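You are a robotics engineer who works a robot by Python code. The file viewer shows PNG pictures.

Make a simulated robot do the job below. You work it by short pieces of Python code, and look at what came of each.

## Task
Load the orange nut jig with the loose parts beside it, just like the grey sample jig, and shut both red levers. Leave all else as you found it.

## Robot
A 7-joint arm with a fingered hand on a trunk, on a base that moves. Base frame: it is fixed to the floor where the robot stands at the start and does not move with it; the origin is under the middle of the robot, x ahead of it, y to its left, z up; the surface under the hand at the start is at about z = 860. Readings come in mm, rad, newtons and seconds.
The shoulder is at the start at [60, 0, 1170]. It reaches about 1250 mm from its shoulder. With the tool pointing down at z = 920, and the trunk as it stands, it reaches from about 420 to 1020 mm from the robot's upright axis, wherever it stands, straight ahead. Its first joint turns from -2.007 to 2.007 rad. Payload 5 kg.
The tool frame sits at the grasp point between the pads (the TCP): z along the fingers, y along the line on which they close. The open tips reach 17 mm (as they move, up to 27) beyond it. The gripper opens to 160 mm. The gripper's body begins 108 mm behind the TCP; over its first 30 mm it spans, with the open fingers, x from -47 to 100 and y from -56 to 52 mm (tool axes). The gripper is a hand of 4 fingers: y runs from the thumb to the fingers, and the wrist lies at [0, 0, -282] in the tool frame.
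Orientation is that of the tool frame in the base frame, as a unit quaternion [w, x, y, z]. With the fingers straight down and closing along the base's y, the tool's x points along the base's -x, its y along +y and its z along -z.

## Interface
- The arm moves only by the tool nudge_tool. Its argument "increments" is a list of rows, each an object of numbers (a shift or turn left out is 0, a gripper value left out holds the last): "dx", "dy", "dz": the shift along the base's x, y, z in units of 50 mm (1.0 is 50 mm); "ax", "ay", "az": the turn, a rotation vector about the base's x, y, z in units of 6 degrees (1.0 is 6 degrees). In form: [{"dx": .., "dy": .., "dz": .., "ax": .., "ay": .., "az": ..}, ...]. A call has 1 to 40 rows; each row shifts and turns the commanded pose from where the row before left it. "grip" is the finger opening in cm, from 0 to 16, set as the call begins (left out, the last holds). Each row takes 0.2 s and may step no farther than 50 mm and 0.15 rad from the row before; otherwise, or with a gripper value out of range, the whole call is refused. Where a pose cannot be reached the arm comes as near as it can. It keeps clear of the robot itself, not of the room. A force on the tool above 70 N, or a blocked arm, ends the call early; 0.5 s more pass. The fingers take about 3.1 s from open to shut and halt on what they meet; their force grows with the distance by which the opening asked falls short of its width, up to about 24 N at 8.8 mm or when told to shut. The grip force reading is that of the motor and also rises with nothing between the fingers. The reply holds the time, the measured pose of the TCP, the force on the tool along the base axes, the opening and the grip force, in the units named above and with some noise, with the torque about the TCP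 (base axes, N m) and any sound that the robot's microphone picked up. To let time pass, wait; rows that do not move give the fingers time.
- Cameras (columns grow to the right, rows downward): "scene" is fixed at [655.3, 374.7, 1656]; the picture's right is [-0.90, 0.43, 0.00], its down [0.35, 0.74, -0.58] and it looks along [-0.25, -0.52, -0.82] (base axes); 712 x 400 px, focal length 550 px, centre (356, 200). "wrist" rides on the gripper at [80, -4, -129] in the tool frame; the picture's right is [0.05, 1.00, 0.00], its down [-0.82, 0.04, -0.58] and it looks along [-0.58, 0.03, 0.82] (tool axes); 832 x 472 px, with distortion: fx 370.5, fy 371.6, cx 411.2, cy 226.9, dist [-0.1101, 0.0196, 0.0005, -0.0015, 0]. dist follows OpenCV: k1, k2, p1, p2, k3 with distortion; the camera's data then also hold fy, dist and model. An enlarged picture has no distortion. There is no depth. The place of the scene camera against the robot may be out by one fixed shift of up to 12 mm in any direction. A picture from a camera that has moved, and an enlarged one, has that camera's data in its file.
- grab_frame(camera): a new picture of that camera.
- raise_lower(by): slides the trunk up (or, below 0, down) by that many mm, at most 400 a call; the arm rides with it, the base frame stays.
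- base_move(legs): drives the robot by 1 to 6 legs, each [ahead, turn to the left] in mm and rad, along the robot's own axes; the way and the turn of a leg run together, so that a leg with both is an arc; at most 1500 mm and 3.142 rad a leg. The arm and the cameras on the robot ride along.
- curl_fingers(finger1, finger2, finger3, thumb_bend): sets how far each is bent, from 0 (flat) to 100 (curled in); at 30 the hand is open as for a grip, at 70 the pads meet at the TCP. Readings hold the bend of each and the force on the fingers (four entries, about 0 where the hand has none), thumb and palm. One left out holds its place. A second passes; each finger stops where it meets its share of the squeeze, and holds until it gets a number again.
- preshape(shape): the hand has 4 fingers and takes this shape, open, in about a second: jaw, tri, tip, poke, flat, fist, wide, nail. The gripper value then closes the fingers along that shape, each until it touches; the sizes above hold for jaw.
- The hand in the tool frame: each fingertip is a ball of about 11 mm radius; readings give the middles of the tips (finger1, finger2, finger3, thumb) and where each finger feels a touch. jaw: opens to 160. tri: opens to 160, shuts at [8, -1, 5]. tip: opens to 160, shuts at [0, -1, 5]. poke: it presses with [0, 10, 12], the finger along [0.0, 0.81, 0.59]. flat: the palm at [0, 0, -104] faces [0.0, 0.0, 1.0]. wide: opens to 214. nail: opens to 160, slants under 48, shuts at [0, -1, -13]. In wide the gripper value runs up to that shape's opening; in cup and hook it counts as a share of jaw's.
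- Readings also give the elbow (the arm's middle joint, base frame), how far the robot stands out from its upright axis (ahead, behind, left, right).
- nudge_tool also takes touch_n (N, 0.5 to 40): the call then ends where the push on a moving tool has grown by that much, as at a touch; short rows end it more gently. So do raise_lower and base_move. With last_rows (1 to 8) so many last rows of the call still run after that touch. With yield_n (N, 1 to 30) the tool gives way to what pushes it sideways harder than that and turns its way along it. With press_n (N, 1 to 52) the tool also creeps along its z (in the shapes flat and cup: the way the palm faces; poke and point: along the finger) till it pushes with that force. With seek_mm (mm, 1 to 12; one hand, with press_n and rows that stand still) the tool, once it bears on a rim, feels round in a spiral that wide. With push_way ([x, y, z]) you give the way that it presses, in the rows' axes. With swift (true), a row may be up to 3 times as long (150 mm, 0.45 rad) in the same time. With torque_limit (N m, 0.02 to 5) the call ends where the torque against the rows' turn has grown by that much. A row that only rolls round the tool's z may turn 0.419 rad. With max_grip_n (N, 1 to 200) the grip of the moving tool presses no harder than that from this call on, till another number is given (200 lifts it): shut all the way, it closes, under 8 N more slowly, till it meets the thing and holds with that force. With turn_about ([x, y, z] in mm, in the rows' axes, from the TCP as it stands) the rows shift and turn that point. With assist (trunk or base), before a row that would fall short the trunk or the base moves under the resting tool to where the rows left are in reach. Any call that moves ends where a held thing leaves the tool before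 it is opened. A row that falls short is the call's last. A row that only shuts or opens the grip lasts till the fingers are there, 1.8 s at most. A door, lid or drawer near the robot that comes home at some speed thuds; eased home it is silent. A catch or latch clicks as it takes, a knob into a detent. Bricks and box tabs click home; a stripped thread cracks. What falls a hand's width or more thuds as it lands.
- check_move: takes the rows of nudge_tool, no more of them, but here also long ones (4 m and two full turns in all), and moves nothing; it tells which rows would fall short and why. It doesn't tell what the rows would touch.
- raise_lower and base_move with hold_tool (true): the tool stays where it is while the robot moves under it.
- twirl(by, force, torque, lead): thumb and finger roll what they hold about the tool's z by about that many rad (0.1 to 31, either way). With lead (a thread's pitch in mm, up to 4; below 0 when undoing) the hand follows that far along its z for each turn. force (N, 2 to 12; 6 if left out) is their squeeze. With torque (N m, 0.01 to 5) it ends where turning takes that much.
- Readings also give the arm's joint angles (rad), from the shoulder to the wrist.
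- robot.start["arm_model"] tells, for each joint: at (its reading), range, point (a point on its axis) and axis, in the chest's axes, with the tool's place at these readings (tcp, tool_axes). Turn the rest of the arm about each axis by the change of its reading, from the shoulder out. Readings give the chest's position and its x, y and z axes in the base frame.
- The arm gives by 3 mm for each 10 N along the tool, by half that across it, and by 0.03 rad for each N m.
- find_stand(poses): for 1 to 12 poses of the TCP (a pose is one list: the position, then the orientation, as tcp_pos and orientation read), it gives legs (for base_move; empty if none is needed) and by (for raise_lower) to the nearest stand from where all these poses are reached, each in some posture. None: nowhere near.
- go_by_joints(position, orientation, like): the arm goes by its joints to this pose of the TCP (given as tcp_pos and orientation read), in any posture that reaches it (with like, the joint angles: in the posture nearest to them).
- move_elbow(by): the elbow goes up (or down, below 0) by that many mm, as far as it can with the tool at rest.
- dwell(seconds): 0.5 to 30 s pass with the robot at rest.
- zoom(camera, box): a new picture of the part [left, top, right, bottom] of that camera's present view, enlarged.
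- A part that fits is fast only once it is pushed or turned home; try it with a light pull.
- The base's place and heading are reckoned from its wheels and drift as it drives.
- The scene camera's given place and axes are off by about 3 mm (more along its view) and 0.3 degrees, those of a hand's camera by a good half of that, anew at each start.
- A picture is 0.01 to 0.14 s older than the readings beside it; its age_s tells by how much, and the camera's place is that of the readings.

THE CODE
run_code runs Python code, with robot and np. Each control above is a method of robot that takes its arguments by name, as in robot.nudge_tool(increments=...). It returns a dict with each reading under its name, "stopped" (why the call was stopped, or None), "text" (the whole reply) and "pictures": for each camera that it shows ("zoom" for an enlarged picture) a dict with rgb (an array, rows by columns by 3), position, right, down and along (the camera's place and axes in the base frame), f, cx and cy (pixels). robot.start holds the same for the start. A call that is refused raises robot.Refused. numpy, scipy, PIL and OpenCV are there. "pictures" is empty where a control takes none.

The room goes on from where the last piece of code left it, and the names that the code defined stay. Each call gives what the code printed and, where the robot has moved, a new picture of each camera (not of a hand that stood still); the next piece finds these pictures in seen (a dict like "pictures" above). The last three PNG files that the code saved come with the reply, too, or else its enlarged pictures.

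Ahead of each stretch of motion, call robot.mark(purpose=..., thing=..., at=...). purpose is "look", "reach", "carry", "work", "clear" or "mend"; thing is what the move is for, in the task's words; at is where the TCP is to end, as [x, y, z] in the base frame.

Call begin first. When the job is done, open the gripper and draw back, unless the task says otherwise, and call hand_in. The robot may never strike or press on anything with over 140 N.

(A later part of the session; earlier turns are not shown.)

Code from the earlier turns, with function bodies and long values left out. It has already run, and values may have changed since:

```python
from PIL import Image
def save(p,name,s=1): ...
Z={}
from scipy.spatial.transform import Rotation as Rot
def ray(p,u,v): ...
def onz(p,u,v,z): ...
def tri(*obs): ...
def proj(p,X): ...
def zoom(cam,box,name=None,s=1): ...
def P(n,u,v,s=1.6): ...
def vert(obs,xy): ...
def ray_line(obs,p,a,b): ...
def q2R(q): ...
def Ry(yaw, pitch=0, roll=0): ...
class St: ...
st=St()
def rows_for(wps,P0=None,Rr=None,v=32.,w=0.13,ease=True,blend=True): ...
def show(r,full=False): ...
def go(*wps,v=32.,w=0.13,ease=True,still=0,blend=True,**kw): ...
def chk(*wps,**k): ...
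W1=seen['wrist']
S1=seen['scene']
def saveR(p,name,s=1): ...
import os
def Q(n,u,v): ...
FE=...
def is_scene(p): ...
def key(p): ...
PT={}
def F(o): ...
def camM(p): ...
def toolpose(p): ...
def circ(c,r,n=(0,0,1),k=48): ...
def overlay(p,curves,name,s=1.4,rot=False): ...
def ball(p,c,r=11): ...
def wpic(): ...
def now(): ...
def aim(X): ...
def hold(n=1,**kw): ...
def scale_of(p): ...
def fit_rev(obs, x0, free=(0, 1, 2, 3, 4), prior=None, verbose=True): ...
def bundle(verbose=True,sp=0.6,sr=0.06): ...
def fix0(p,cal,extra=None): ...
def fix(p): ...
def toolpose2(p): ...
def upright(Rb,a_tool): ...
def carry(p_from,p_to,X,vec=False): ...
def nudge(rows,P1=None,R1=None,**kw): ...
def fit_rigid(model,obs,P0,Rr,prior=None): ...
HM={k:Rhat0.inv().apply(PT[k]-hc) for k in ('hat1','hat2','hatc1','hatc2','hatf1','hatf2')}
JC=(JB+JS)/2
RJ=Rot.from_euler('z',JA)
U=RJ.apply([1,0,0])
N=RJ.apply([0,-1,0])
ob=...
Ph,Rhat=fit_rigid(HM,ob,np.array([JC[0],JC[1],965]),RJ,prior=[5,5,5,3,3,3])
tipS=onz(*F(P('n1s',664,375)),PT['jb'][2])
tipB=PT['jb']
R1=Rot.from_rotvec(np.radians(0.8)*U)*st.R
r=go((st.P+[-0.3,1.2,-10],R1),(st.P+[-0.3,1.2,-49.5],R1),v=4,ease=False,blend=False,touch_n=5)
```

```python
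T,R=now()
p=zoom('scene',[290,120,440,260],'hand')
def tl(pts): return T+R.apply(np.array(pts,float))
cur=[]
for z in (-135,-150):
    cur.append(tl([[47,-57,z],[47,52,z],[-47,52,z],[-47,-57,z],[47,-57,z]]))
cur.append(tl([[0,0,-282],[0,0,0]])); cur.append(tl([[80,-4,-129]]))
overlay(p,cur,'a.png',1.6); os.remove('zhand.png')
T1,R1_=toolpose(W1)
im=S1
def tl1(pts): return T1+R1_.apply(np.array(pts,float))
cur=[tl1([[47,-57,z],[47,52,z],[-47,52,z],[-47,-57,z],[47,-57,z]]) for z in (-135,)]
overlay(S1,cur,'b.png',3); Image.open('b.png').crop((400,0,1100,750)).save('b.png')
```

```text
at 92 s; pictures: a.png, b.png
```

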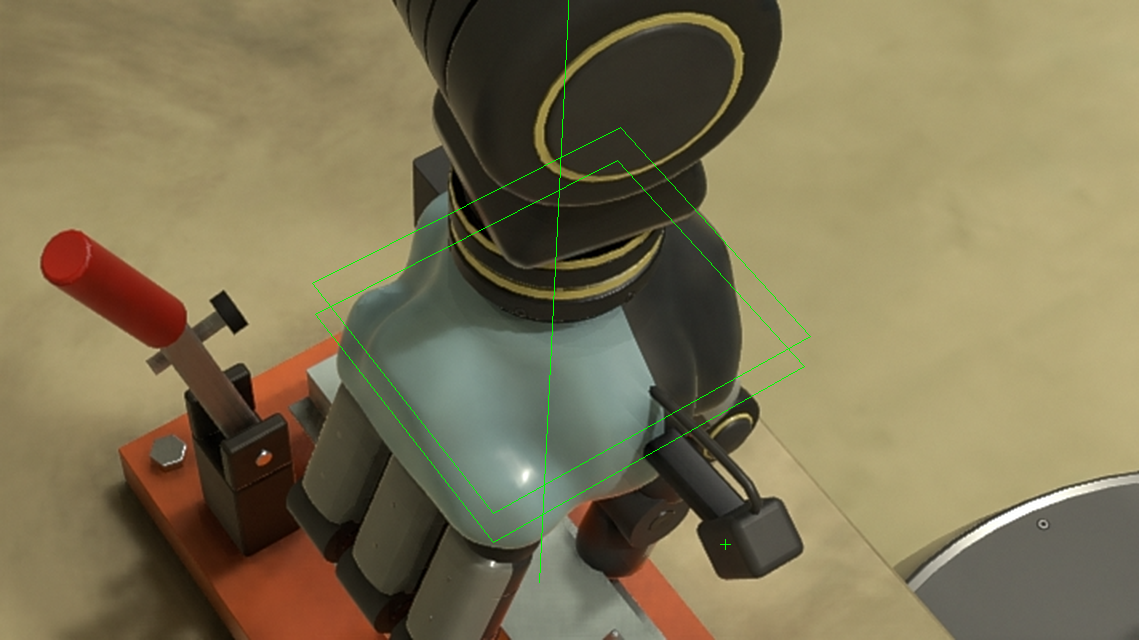

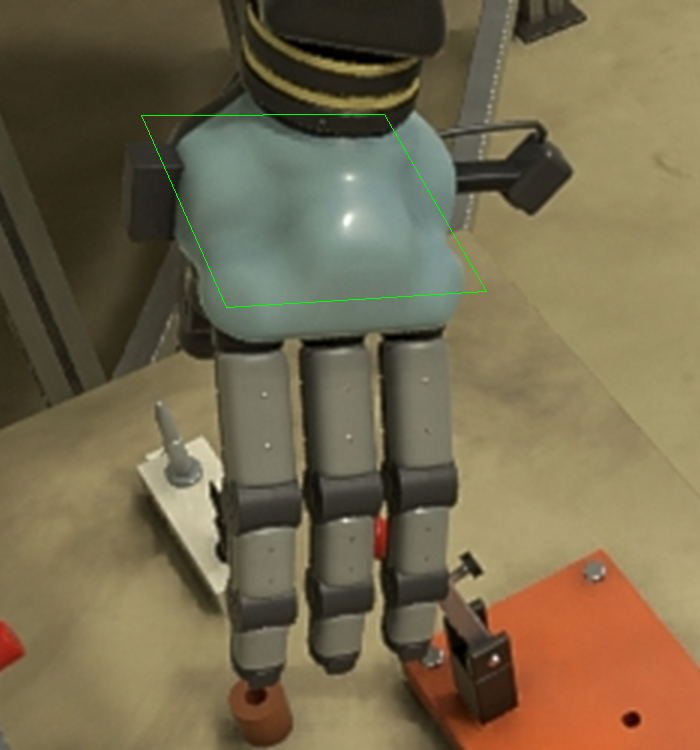

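```python
robot.mark(purpose='clear',thing='silver channel',at=[464,-16,1000])
r=hold(1,grip=6.2)
robot.mark(purpose='reach',thing='blue cap',at=[836,-177,880])
cc=(PT['bl1']+PT['bl2'])/2; e=PT['bl2']-PT['bl1']; CA=np.degrees(np.arctan2(e[1],e[0])); print(cc,CA,np.linalg.norm(e))
e2=PT['blc3']-PT['blc1']; print(np.degrees(np.arctan2(e2[1],e2[0])),np.linalg.norm(e2),np.linalg.norm(PT['blc3']-PT['blc4']))
CU=np.array([np.cos(np.radians(CA)),np.sin(np.radians(CA)),0]); AW=np.array([0.139,-0.990,0])
Rc=upright(Ry(CA-180),np.array([0,0.008,-1])/np.linalg.norm([0,0.008,-1]))
G=cc-20*CU; G[2]=880
path=[(st.P+[0,0,60],None),([470,-25,1095],None),([560,-160,1115],Ry(-105)),([720,-240,1085],Ry(-140)),(G+52*AW+[-10,0,130],Rc),(G+45*AW+[0,0,55],Rc),(G+30*AW+[0,0,28],Rc)]
chk(*path)
r=go(*path); print(r['fingertips'])
print(now()[0],st.err)
```

```text
t 93.4 stop None tcp [464.7, -15.7, 920.6] cmd [464.36 -16.1  921.13] rerr [-0.28  0.02 -0.02] F [-0.7, 1.1, 0.4] T [0.02, -0.01, -0.02] w 60.6 gf 0.1 ff [0.1, 0.0, 0.0, 0.0, 0.0, 0.1]
[ 854.6  -169.48  875.37] 20.91105182093243 83.66200902728866
20.999253763078052 128.95641620211444 44.632051099613925
26 every row is in reach
fingertips at the last pose, as now bent (base frame): [[883.0, -233.0, 902.0], [855.0, -244.0, 902.0], [827.0, -254.0, 901.0], [825.0, -165.0, 903.0]]
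t 99.0 stop None tcp [840.3, -204.8, 906.0] cmd [ 840.09 -206.32  908.  ] rerr [-0.   -0.03 -0.04] F [0.6, 0.1, 0.6] T [0.03, 0.01, 0.01] w 61.1 gf 0.0 ff [0.0, 0.0, 0.1, 0.0, 0.0, 0.0]
[[29.6, 40.5, 6.1], [-0.6, 40.1, 6.0], [-30.3, 41.4, 7.6], [-0.8, -43.0, 3.5]]
[ 840.41 -203.43  905.5 ] [ 0.32  2.89 -2.5 ]
at 99 s; pictures: scene, wrist
```

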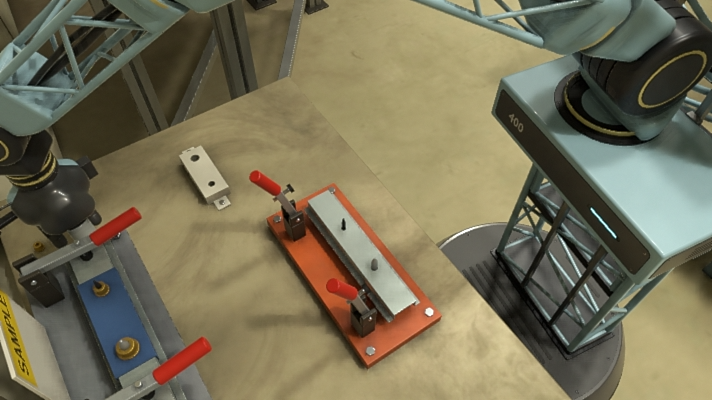

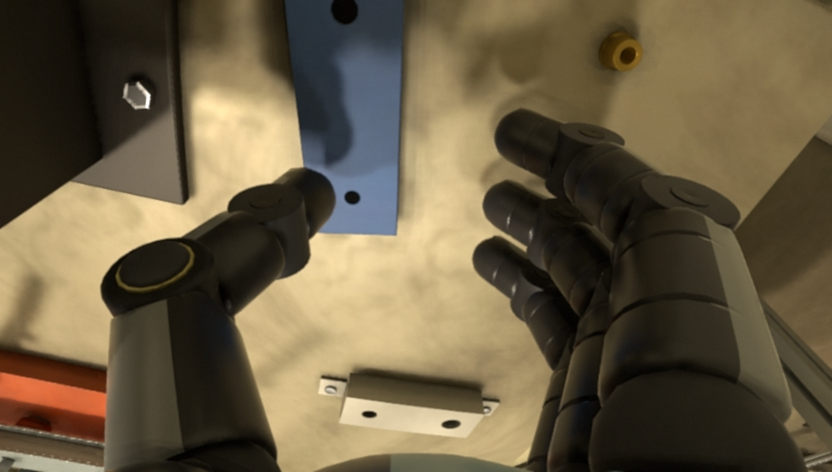

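```python
p=zoom('wrist',[250,0,450,250],'p1',1.4)
p=zoom('wrist',[300,350,520,450],'p1b',1.4)
p=zoom('wrist',[570,10,670,90],'p1n',1.4)
```

```text
at 99 s; pictures: zp1.png, zp1b.png, zp1n.png
```

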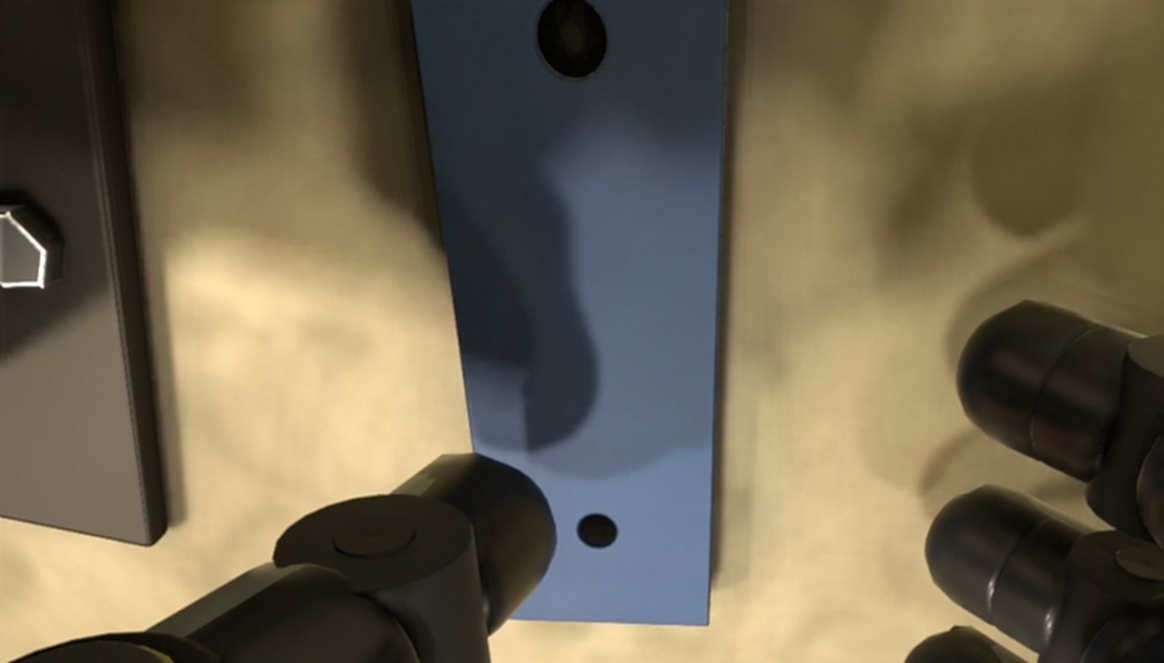

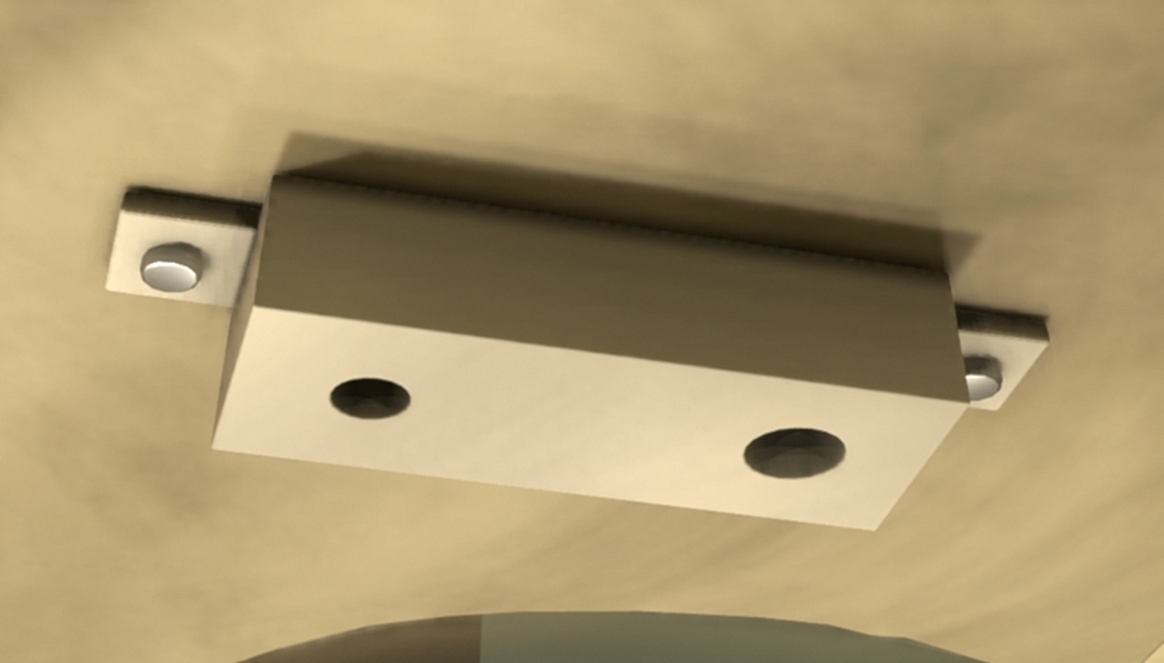

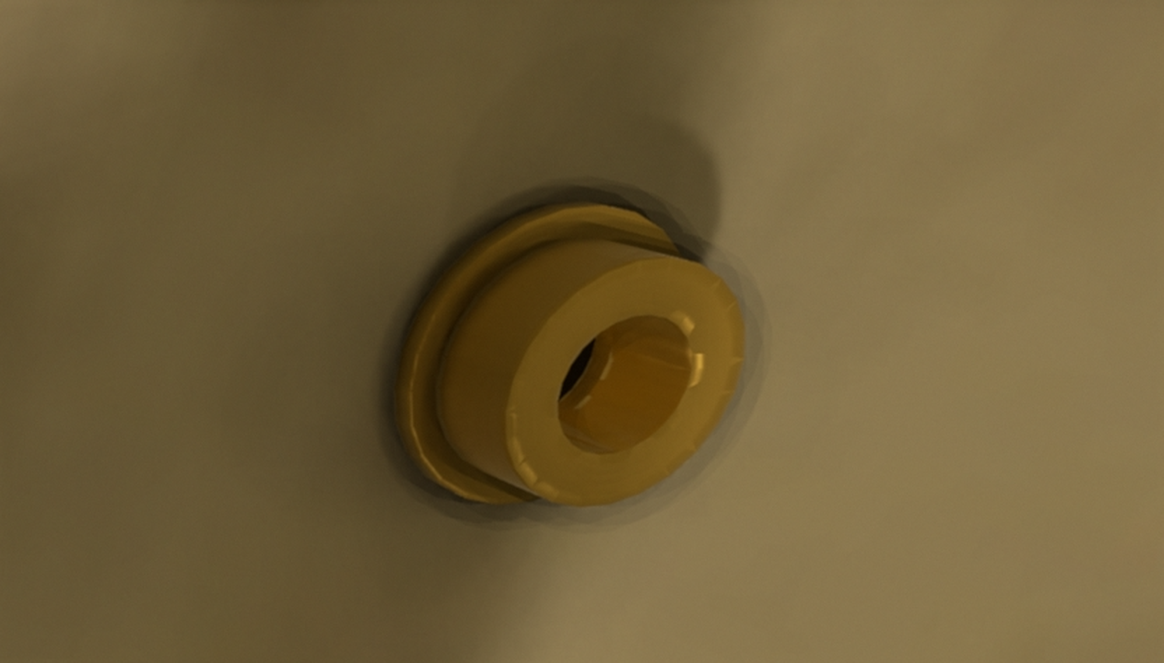

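```python
p=zoom('scene',[0,150,180,300],'p1s',1.6)
p=zoom('scene',[280,180,440,330],'p1t',1.6)
```

```text
at 99 s; pictures: zp1s.png, zp1t.png
```

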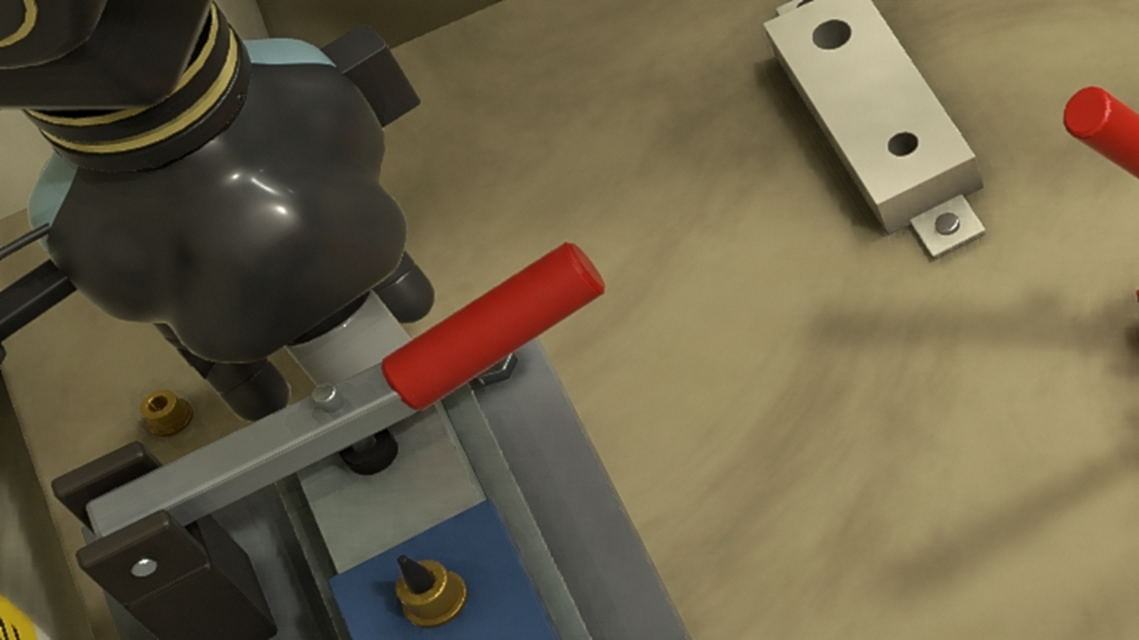

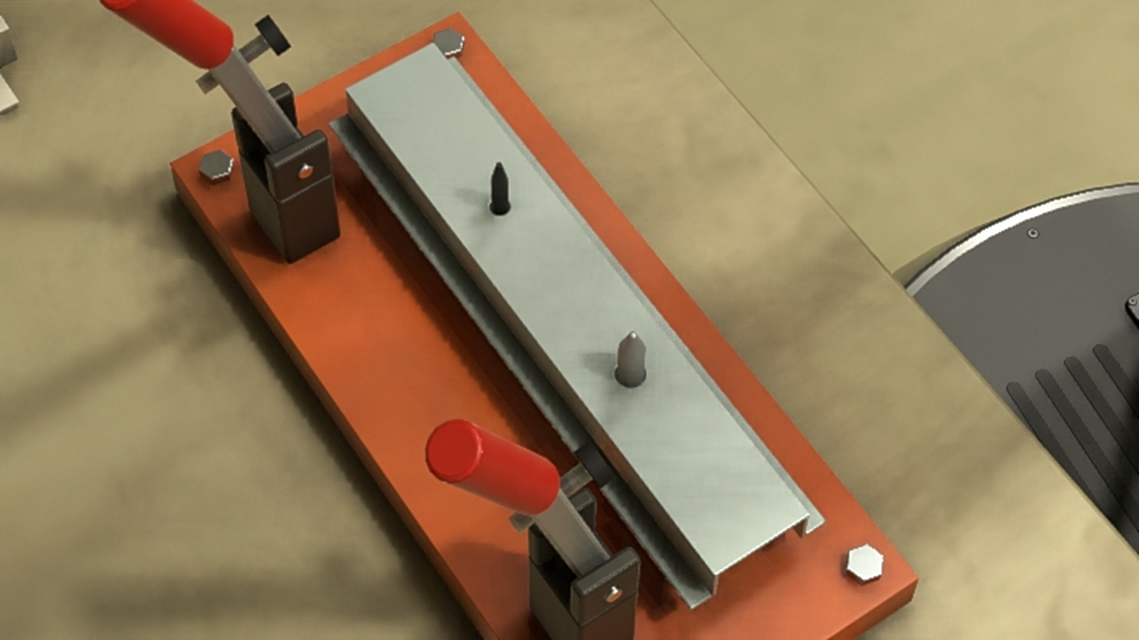

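```python
FE['bl1'].append(Q('p1',597,531));FE['bl2'].append(Q('p1',572,37));FE['blc1'].append(Q('p1',709,625));FE['nut'].append(Q('p1n',625,384))
FE['hold1'].append(Q('p1b',254,305));FE['hold4'].append(Q('p1b',213,449));FE['hold3'].append(Q('p1b',875,530));FE['hold2'].append(Q('p1b',970,403));FE['hold1b'].append(Q('p1b',273,177))
bundle(['bl1','bl2','blc1','blc3','blc4','nut','hold1b'])
T,R=toolpose2(Z['p1']); cc=(PT['bl1']+PT['bl2'])/2; e=PT['bl2']-PT['bl1']; print(np.degrees(np.arctan2(e[1],e[0])),R.apply([1,0,0])*100,np.degrees(np.arctan2(*R.apply([1,0,0])[1::-1])))
g=cc-20*CU; g[2]=873.5; g=g-R.apply([0,-0.7,5]); d=g-T; print(T,g,d)
P1=st.P+d
r=go((P1+[0,0,19],None),(P1+[0,0,5],None),v=5,ease=False,blend=False,touch_n=3)
if not r['stopped']:
    r=go((P1+[0,0,-2],None),v=1.4,ease=False,touch_n=2.5)
print(r['fingertips'],r.get('touch'))
p=zoom('wrist',[290,20,560,300],'p2',1.4)
```

```text
wrist [ 0.88 -0.62  0.71 -0.08 -0.13  0.12] [0.43 1.01 1.21 0.05 0.06 0.05] scene [-0.31  1.4   6.9   0.08  0.1  -0.18] [1.22 1.77 1.59 0.09 0.08 0.07]
nut [ 927.84 -267.74  872.86] [0.53 0.57 1.62] [0.9, 0.7, 0.4, 0.5, 0.3]
bl1 [ 815.77 -183.99  874.58] [0.47 0.44 1.58] [0.7, 0.8, 0.5, 0.3, 0.3]
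bl2 [ 894.45 -154.15  874.64] [0.53 0.47 1.63] [1.4, 0.5, 0.6, 0.5]
hold1b [ 651.59 -234.36  862.17] [0.41 0.44 1.59] [1.2, 0.3, 0.9, 0.5]
blc1 [ 802.76 -213.08  874.15] [0.47 0.45 1.59] [0.4, 0.3, 0.6, 0.2, 0.8]
blc3 [ 923.2  -166.75  874.94] [1.05 0.6  1.75] [0.3, 0.2, 0.1]
blc4 [ 907.3  -125.09  874.65] [1.39 0.61 1.82] [0.1, 0.1]
20.77116558118888 [93.44 35.62  0.07] 20.864633238022538
[ 840.75 -204.04  905.6 ] [ 836.66 -176.83  878.5 ] [ -4.09  27.21 -27.1 ]
t 101.1 stop None tcp [837.0, -178.7, 885.5] cmd [ 836.  -179.1  885.9] rerr [ 0.11 -0.01  0.07] F [-1.0, 0.5, 0.2] T [0.01, 0.01, 0.0] w 61.1 gf 0.1 ff [0.1, 0.0, 0.0, 0.0, 0.0, 0.0]
t 102.5 stop None tcp [836.9, -178.6, 879.4] cmd [ 836.  -179.1  878.9] rerr [ 0.11 -0.01  0.07] F [0.0, 0.0, -0.1] T [0.01, 0.03, 0.0] w 61.1 gf 0.1 ff [0.1, 0.1, 0.4, 0.0, 0.0, 0.0]
[[29.6, 40.5, 6.1], [-0.6, 40.1, 6.0], [-30.3, 41.4, 7.6], [-0.8, -43.0, 3.5]] None
at 103 s; pictures: scene, wrist, zp2.png
```

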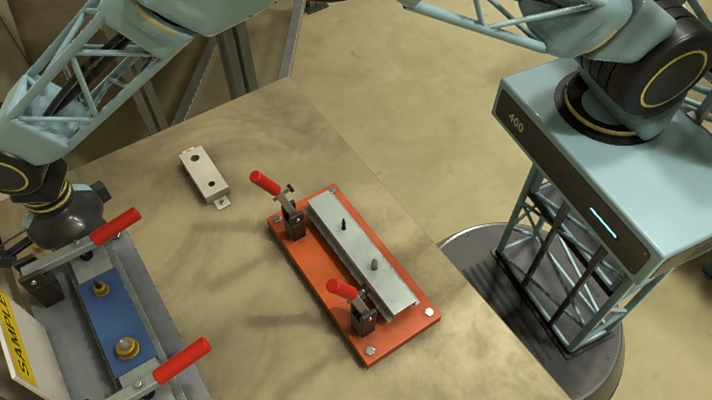

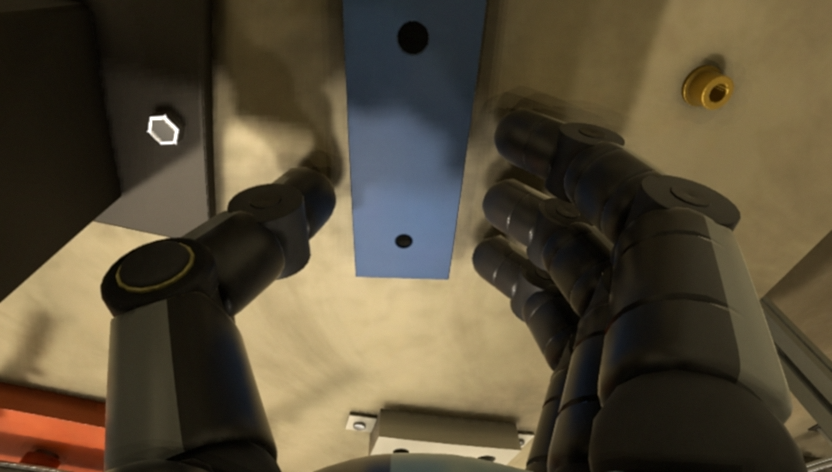

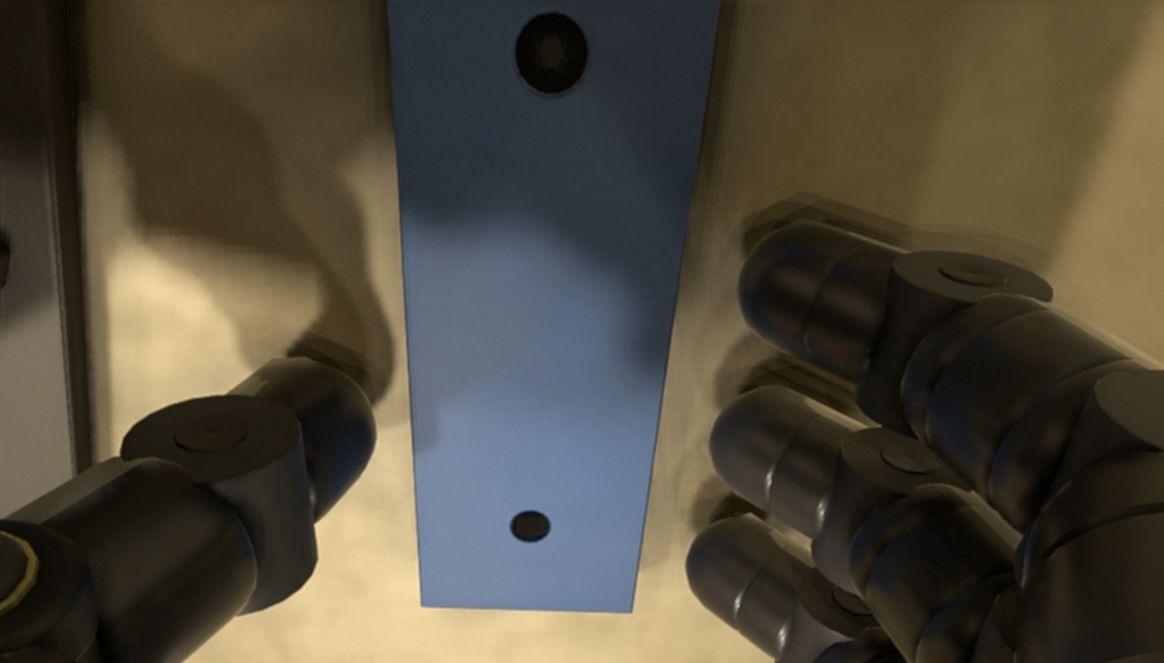

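```python
r=hold(1,grip=0,max_grip_n=14); print(r['fingertips'],r['touch'])
r=hold(3); print(r['fingertips'],r['touch'])
p=zoom('wrist',[290,20,560,300],'p3',1.4)
robot.mark(purpose='carry',thing='blue cap',at=[468,-37,924])
r=go((st.P+[0,0,10]+1*AW,None),(st.P+[0,0,24]+20*AW,None),(st.P+[0,0,40]+42*AW,None),v=9); print(r['fingertips'],r['touch'])
p=zoom('wrist',[290,20,560,300],'p4',1.4)
```

```text
t 103.2 stop None tcp [836.9, -178.4, 879.5] cmd [ 836.  -179.1  878.9] rerr [ 0.22  0.01 -0.04] F [-0.6, 0.1, 1.3] T [0.06, 0.02, -0.01] w 48.5 gf 0.1 ff [0.1, 0.0, 0.0, 0.1, 1.3, 0.0]
[[30.4, 34.1, 7.3], [0.3, 35.3, 5.9], [-29.8, 35.4, 7.6], [-0.3, -37.9, 4.0]] [None, None, None, [0.4, -43.0, 18.6]]
t 104.1 stop None tcp [836.9, -178.3, 879.4] cmd [ 836.  -179.1  878.9] rerr [ 0.22  0.01 -0.04] F [-0.3, 0.9, 0.4] T [0.0, 0.0, 0.02] w 40.9 gf 13.7 ff [3.9, 3.7, 4.5, 0.0, 12.6, 0.0]
[[29.9, 30.1, 5.8], [-0.3, 29.9, 5.6], [-30.0, 29.9, 5.6], [0.5, -33.7, 4.2]] [[30.5, 20.7, 5.6], [-0.6, 21.1, 6.0], [-29.6, 21.0, 6.1], [0.0, -23.4, 6.7]]
t 106.3 stop None tcp [842.0, -219.0, 917.1] cmd [ 841.84 -220.68  918.9 ] rerr [-0.   -0.03 -0.07] F [0.9, -0.4, -0.1] T [-0.04, 0.0, -0.02] w 29.7 gf 14.4 ff [3.5, 2.1, 3.9, 0.0, 10.5, 0.0]
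[[30.1, 23.8, 6.3], [-0.1, 23.9, 5.8], [-30.2, 23.0, 5.6], [-0.1, -26.4, 2.9]] [[30.1, 16.5, 7.2], [0.1, 15.3, 8.5], [-30.2, 14.9, 8.3], [-0.1, -29.1, 18.3]]
at 106 s; pictures: scene, wrist, zp3.png, zp4.png
```

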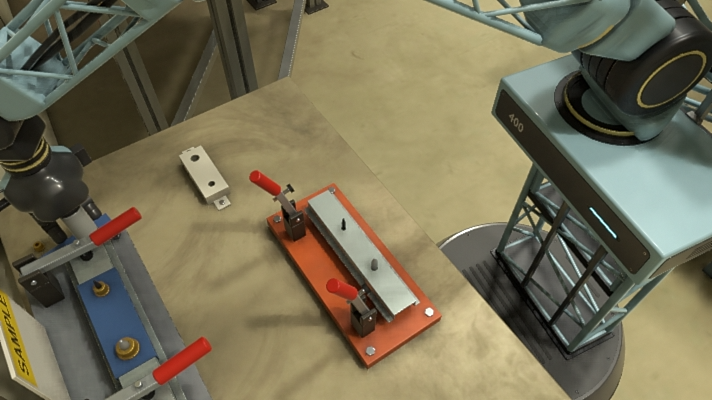

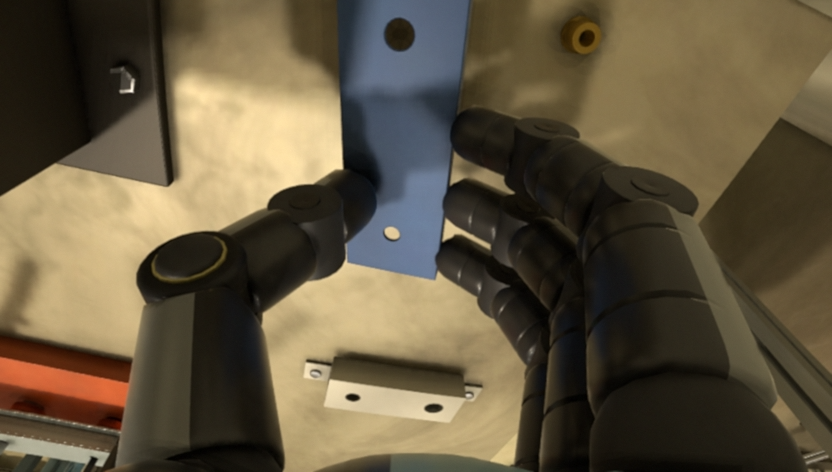

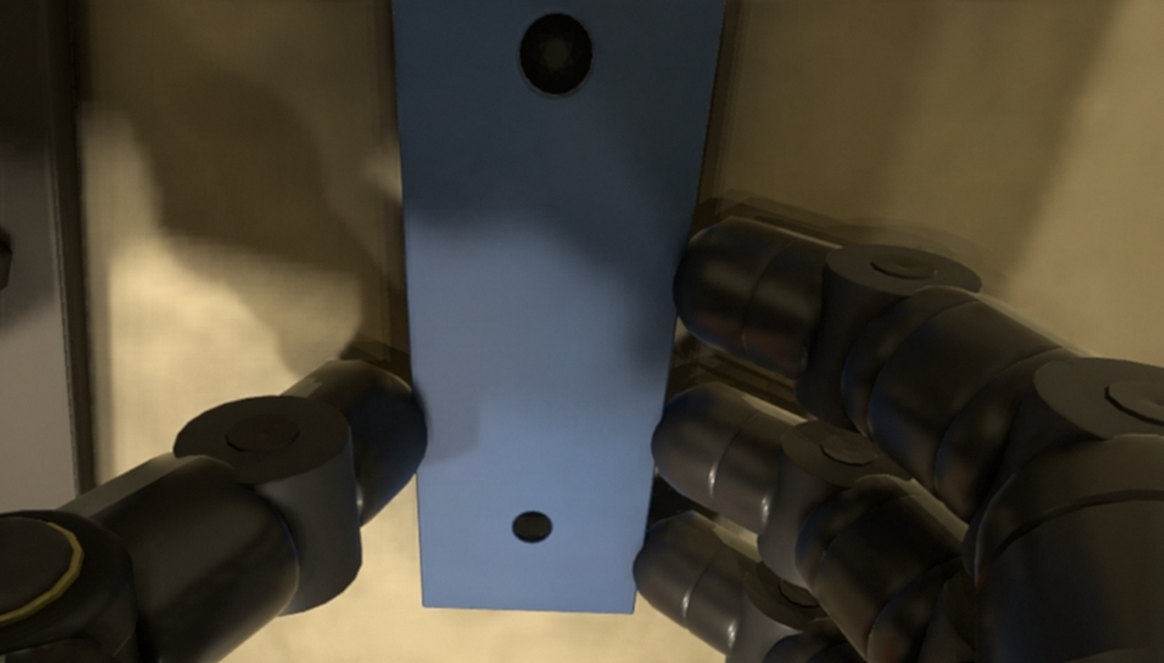

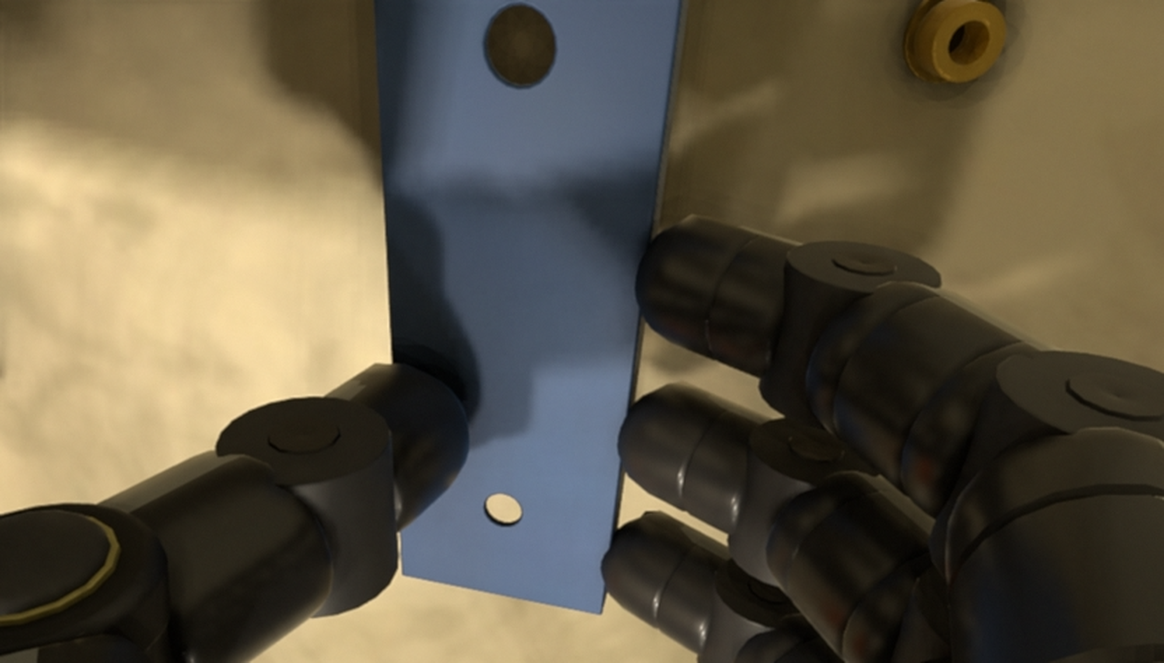

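```python
CM=dict(h1=np.array([-42,0,0.]),h2=np.array([42,0,0.]),c1=np.array([-64.5,-22.4,-0.2]),c2=np.array([-64.5,22.4,-0.2]))
T,R=toolpose2(Z['p3']); Rc0=Rot.from_euler('z',CA,degrees=True)
Pc,Rcap=fit_rigid(CM,[('h1',Q('p3',532,528)),('h2',Q('p3',556,55)),('c1',Q('p3',634,613)),('c2',Q('p3',423,606))],cc,Rc0,prior=[5,5,5,20,20,20])
print(R.inv().apply(Pc-T),[R.inv().apply(Pc+Rcap.apply(CM[k])-T) for k in CM])
T,R=toolpose2(Z['p4'])
Pc,Rcap=fit_rigid(CM,[('h1',Q('p4',503,510)),('h2',Q('p4',520,46)),('c1',Q('p4',601,613)),('c2',Q('p4',402,574))],T+20*CU-[0,0,8],Rc0,prior=[15,15,15,40,40,40])
print(R.inv().apply(Pc-T),[R.inv().apply(Pc+Rcap.apply(CM[k])-T) for k in CM], np.degrees((Rc0.inv()*Rcap).as_rotvec()))
p=zoom('wrist',[290,150,480,290],'p4b',1.4)
p=zoom('scene',[20,170,140,270],'p4s',1.6)
```

```text
rigid [ 856.03 -168.93  875.97    0.37   -1.21   -0.01] res [ 0.46  0.21 -0.07 -0.14 -0.74  0.01  0.35 -0.02  0.18  0.03  0.27  0.02
 -0.06 -0.  ]
[20.72 -0.87  2.07] [array([-21.26,  -0.91,   3.01]), array([62.71, -0.82,  1.13]), array([-43.78,  21.47,   3.79]), array([-43.73, -23.33,   3.65])]
rigid [ 859.46 -205.56  909.1   -12.2    -3.96   -0.56] res [-0.19  0.27  0.07 -0.12 -0.29 -0.2   0.42  0.1  -0.13  0.42 -0.09 -0.3
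 -0.1  -0.01]
[20.47 -6.53  9.36] [array([-21.52,  -7.07,   8.92]), array([62.47, -5.98,  9.81]), array([-44.25,  14.55,   4.03]), array([-43.79, -29.19,  13.71])] [-12.81   0.65  -0.56]
at 106 s; pictures: zp4b.png, zp4s.png
```

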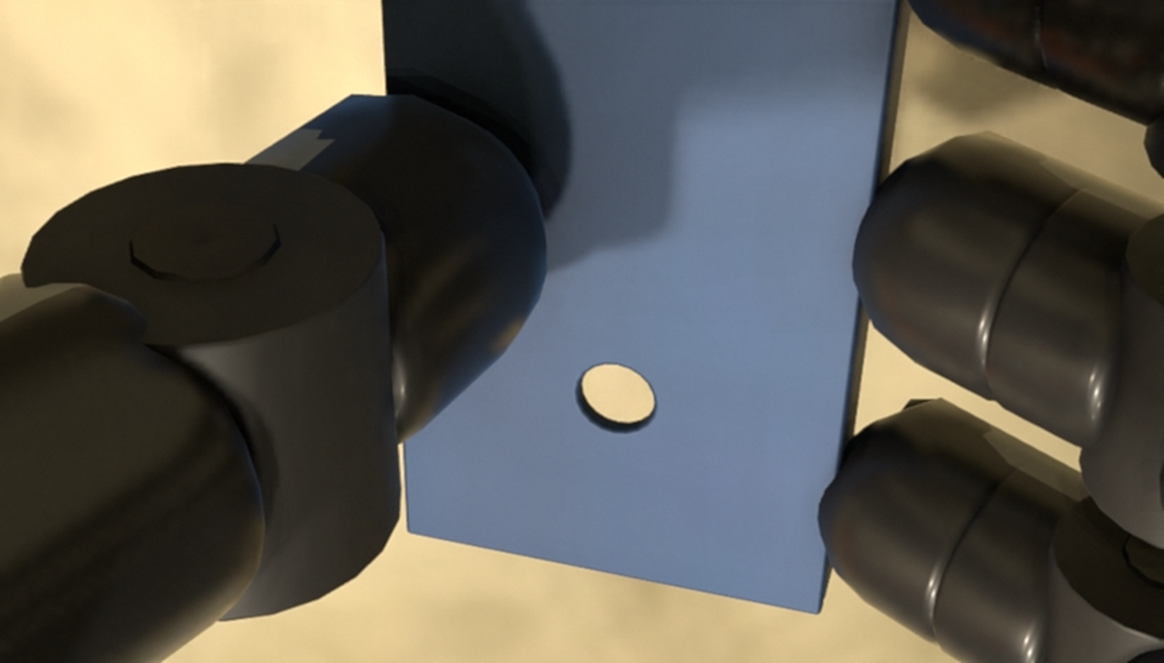

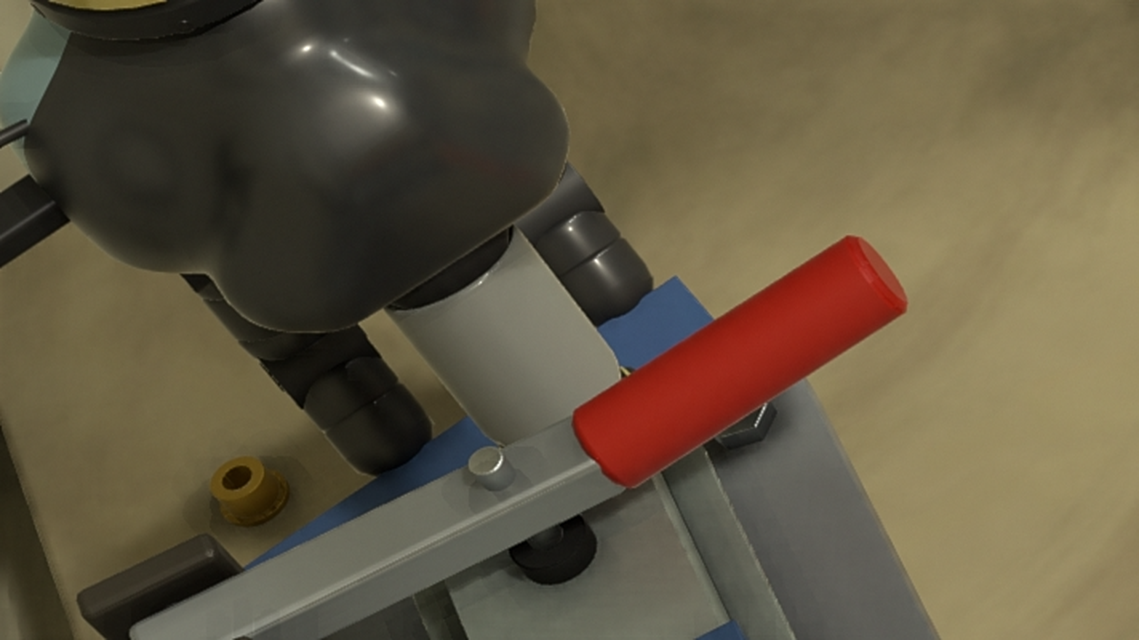

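```python
cP=R.inv().apply(Pc-T); cR=R.inv()*Rcap
def capR(yawdeg): return Rot.from_euler('z',yawdeg,degrees=True)*cR.inv()
Rt=RJ*cR.inv(); tg=np.array([JC[0],JC[1],964])-Rt.apply(cP); print(tg,Rt.as_matrix())
path=[([836,-242,1000],capR(23)),([725,-248,1085],capR(42)),([565,-168,1122],capR(76)),([478,-50,1118],Rt),([tg[0]-6,tg[1]-1,1040],Rt),(tg+[0,-0.8,1.5],Rt)]
chk(*path,v=26)
r=go(*path,v=26); print(r['fingertips'],r['touch'])
print(now()[0],st.err)
p=zoom('wrist',[290,20,560,300],'p5',1.4)
p=zoom('scene',[290,170,440,330],'p5s',1.6)
```

```text
[476.34 -35.98 971.46] [[-0.16  0.96 -0.22]
 [ 0.99  0.16 -0.02]
 [ 0.01 -0.22 -0.98]]
29 every row is in reach
fingertips at the last pose, as now bent (base frame): [[493.0, -2.0, 962.0], [498.0, -32.0, 961.0], [502.0, -62.0, 961.0], [451.0, -40.0, 975.0]]
t 112.6 stop None tcp [478.5, -34.6, 972.6] cmd [476.34 -36.78 972.96] rerr [-0.25  0.16 -0.22] F [-0.4, -0.8, -1.1] T [-0.02, -0.03, 0.03] w 29.2 gf 14.2 ff [3.8, 2.0, 4.2, 0.0, 10.4, 0.1]
[[30.1, 23.8, 6.3], [-0.1, 23.9, 5.8], [-30.2, 23.6, 5.8], [-0.1, -26.4, 2.9]] [[30.1, 16.5, 8.5], [0.0, 15.4, 8.1], [-30.0, 14.8, 7.5], [-0.8, -28.8, 18.9]]
[477.61 -35.   972.6 ] [ 1.28  1.78 -0.36]
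at 113 s; pictures: scene, wrist, zp5.png, zp5s.png
```

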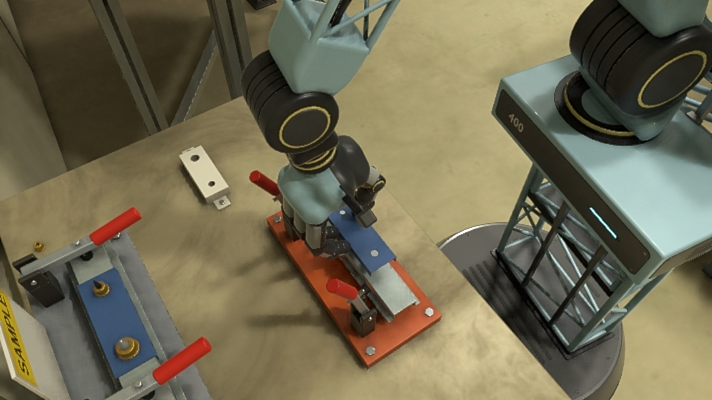

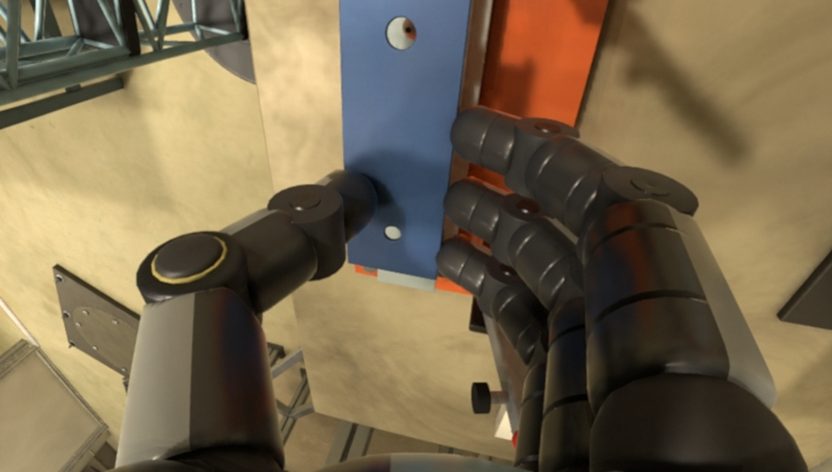

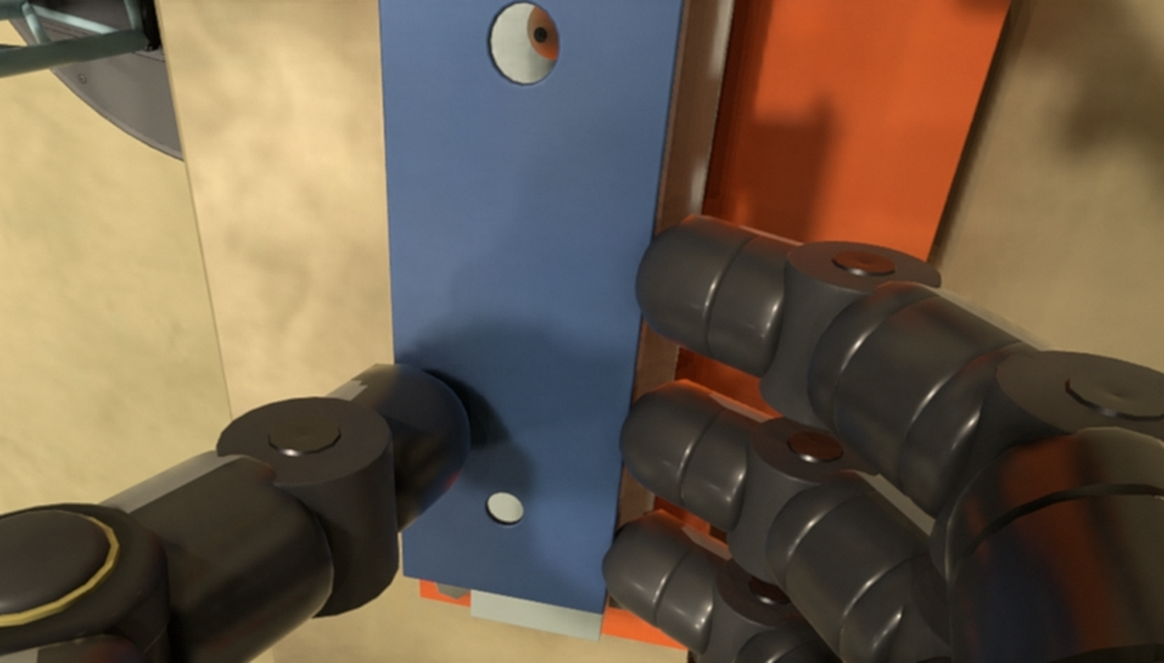

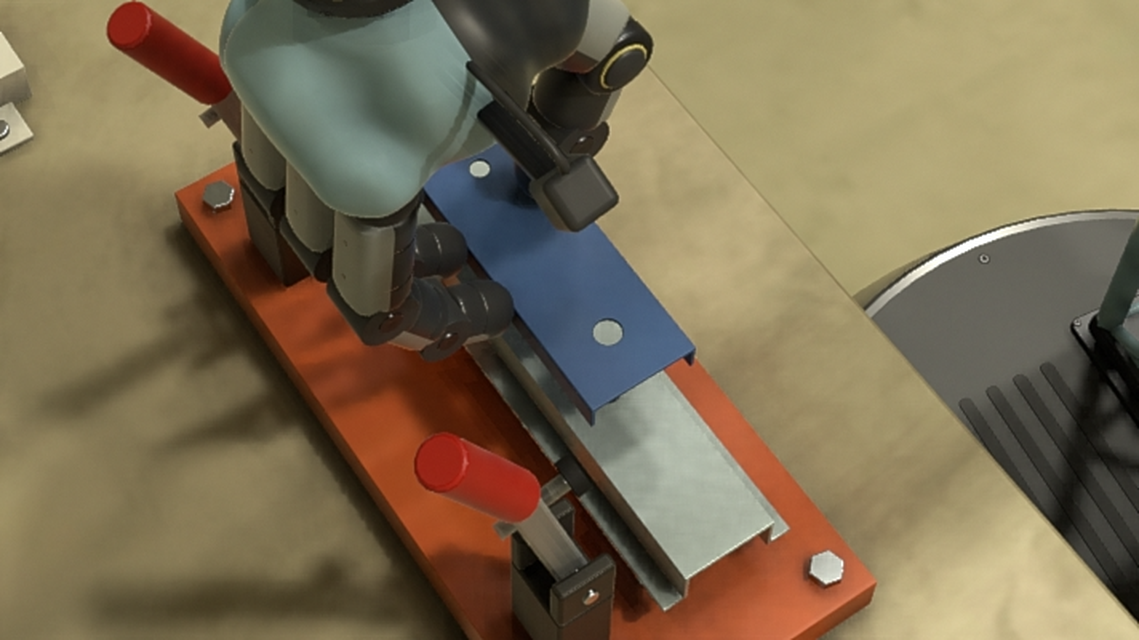

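```python
p=zoom('scene',[325,195,415,285],'p5t',1.6)
FE['js']=[Q('p5',541,35),P('p1t',632,335)]
FE['jc'].append(Q('p5',420,597))
FE['hc_a']=[Q('p5',471,616),P('p1t',433,43)]; FE['hc_b']=[Q('p5',600,639),P('p1t',347,90)]
bundle(['js','jc','hc_a','hc_b','jb'])
tipB=onz(*F(P('p1t',499,164.5)),PT['jb'][2]); tipS=onz(*F(P('p1t',632,335)),PT['jb'][2]); print(tipB,tipS)
CM.update(c3=np.array([64.5,22.4,-0.2]),c4=np.array([64.5,-22.4,-0.2]))
T,R=toolpose2(Z['p5'])
ob=[('h1',Q('p5',504,509)),('h2',Q('p5',523.5,43)),('c1',Q('p5',603,612)),('c2',Q('p5',404,575)),('h1',P('p5s',479.5,168.5)),('h2',P('p5s',608,332)),('c3',P('p5s',694,348)),('c4',P('p5s',592,410))]
Pc,Rcap=fit_rigid(CM,ob,np.array([JC[0],JC[1],964]),RJ,prior=[5,5,5,5,5,5])
for k,t in (('h1',tipB),('h2',tipS)): print(k,Pc+Rcap.apply(CM[k]),t-(Pc+Rcap.apply(CM[k])))
print(onz(*F(Q('p5',541,35)),tipS[2]))
```

```text
wrist [ 0.9  -0.59  0.7  -0.08 -0.13  0.12] [0.43 0.93 1.1  0.05 0.06 0.05] scene [-0.29  1.35  6.89  0.08  0.09 -0.19] [1.21 1.69 1.45 0.09 0.08 0.07]
jb [471.28 -57.89 944.19] [0.48 0.6  1.45] [0.5, 0.9, 0.1, 0.5]
jc [ 438.46 -171.73  881.51] [0.52 1.08 1.7 ] [0.7, 0.2, 0.1, 0.1, 0.9]
js [457.89  24.53 942.76] [0.82 0.93 3.09] [0.2, 0.4]
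hc_a [ 463.9  -135.97  918.6 ] [0.95 3.15 3.94] [0.1, 0.2]
hc_b [ 502.85 -129.26  918.23] [0.63 2.37 3.21] [0.4, 0.6]
[470.85 -58.05 944.19] [458.53  25.21 944.19]
rigid [466.05 -15.81 963.26  -1.71   0.28   0.15] res [ 0.53 -0.22  0.35  0.07 -0.41  0.14 -0.06 -0.09 -0.12 -0.48 -0.13 -0.22
  0.68 -0.4   0.39  0.2   0.27  0.25 -0.15 -0.34  0.06  0.03]
h1 [472.59 -57.28 964.47] [ -1.73  -0.77 -20.28]
h2 [459.52  25.66 962.05] [ -0.99  -0.46 -17.86]
[458.14  24.74 944.19]
at 113 s; pictures: zp5t.png
```

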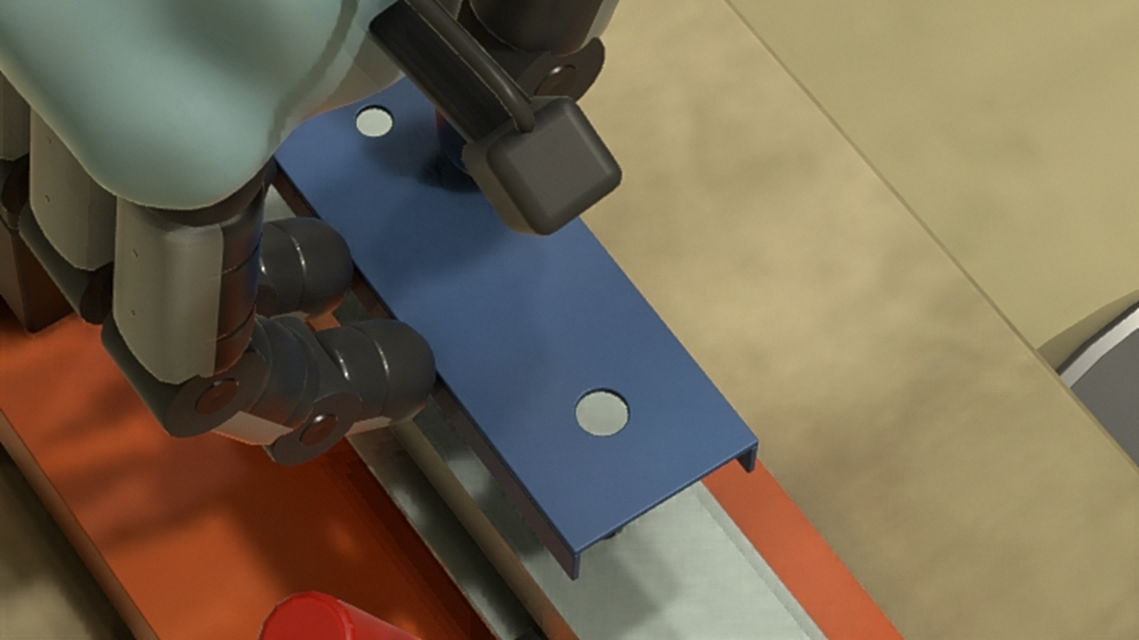

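```python
robot.mark(purpose='work',thing='blue cap',at=[476,-36,928])
dR=Rot.from_rotvec(np.radians(1.3)*N)*Rot.from_euler('z',-0.3,degrees=True)
print(dR.apply(42*U))
Pn=np.array([*((tipB+tipS)/2)[:2],Pc[2]])+[-0.15,-0.15,0]
dT=(Pn+dR.apply(T-Pc))-T; print(dT)
R1=dR*st.R
r=go((st.P+dT+[0,0,-9],R1),(st.P+dT+[0,0,-47],R1),v=3.5,ease=False,blend=False,touch_n=3.5)
print(r['fingertips'],r['touch'])
p=zoom('wrist',[290,0,560,320],'p6',1.4)
p=zoom('scene',[315,195,425,305],'p6s',1.6)
```

```text
[-6.21 41.53  0.95]
[-1.58 -1.02 -0.47]
t 115.4 stop stopped in row 12: the force on the tool changed by as much as was asked; the commanded pose now lies on the row's line, as far along as the tool got tcp [475.4, -36.0, 938.4] cmd [474.76 -37.8  938.43] rerr [-0.24  0.06  0.1 ] F [1.2, 0.8, -0.5] T [-0.01, -0.03, -0.02] w 29.1 gf 14.1 ff [5.1, 2.6, 4.7, 0.0, 11.7, 0.1]
[[30.1, 23.8, 6.3], [-0.4, 24.3, 6.1], [-30.2, 23.6, 5.8], [-0.1, -26.4, 2.9]] [[30.1, 16.2, 8.5], [-0.3, 15.8, 7.7], [-31.3, 16.1, 8.3], [-2.6, -29.2, 17.5]]
at 115 s; pictures: scene, wrist, zp6.png, zp6s.png
```

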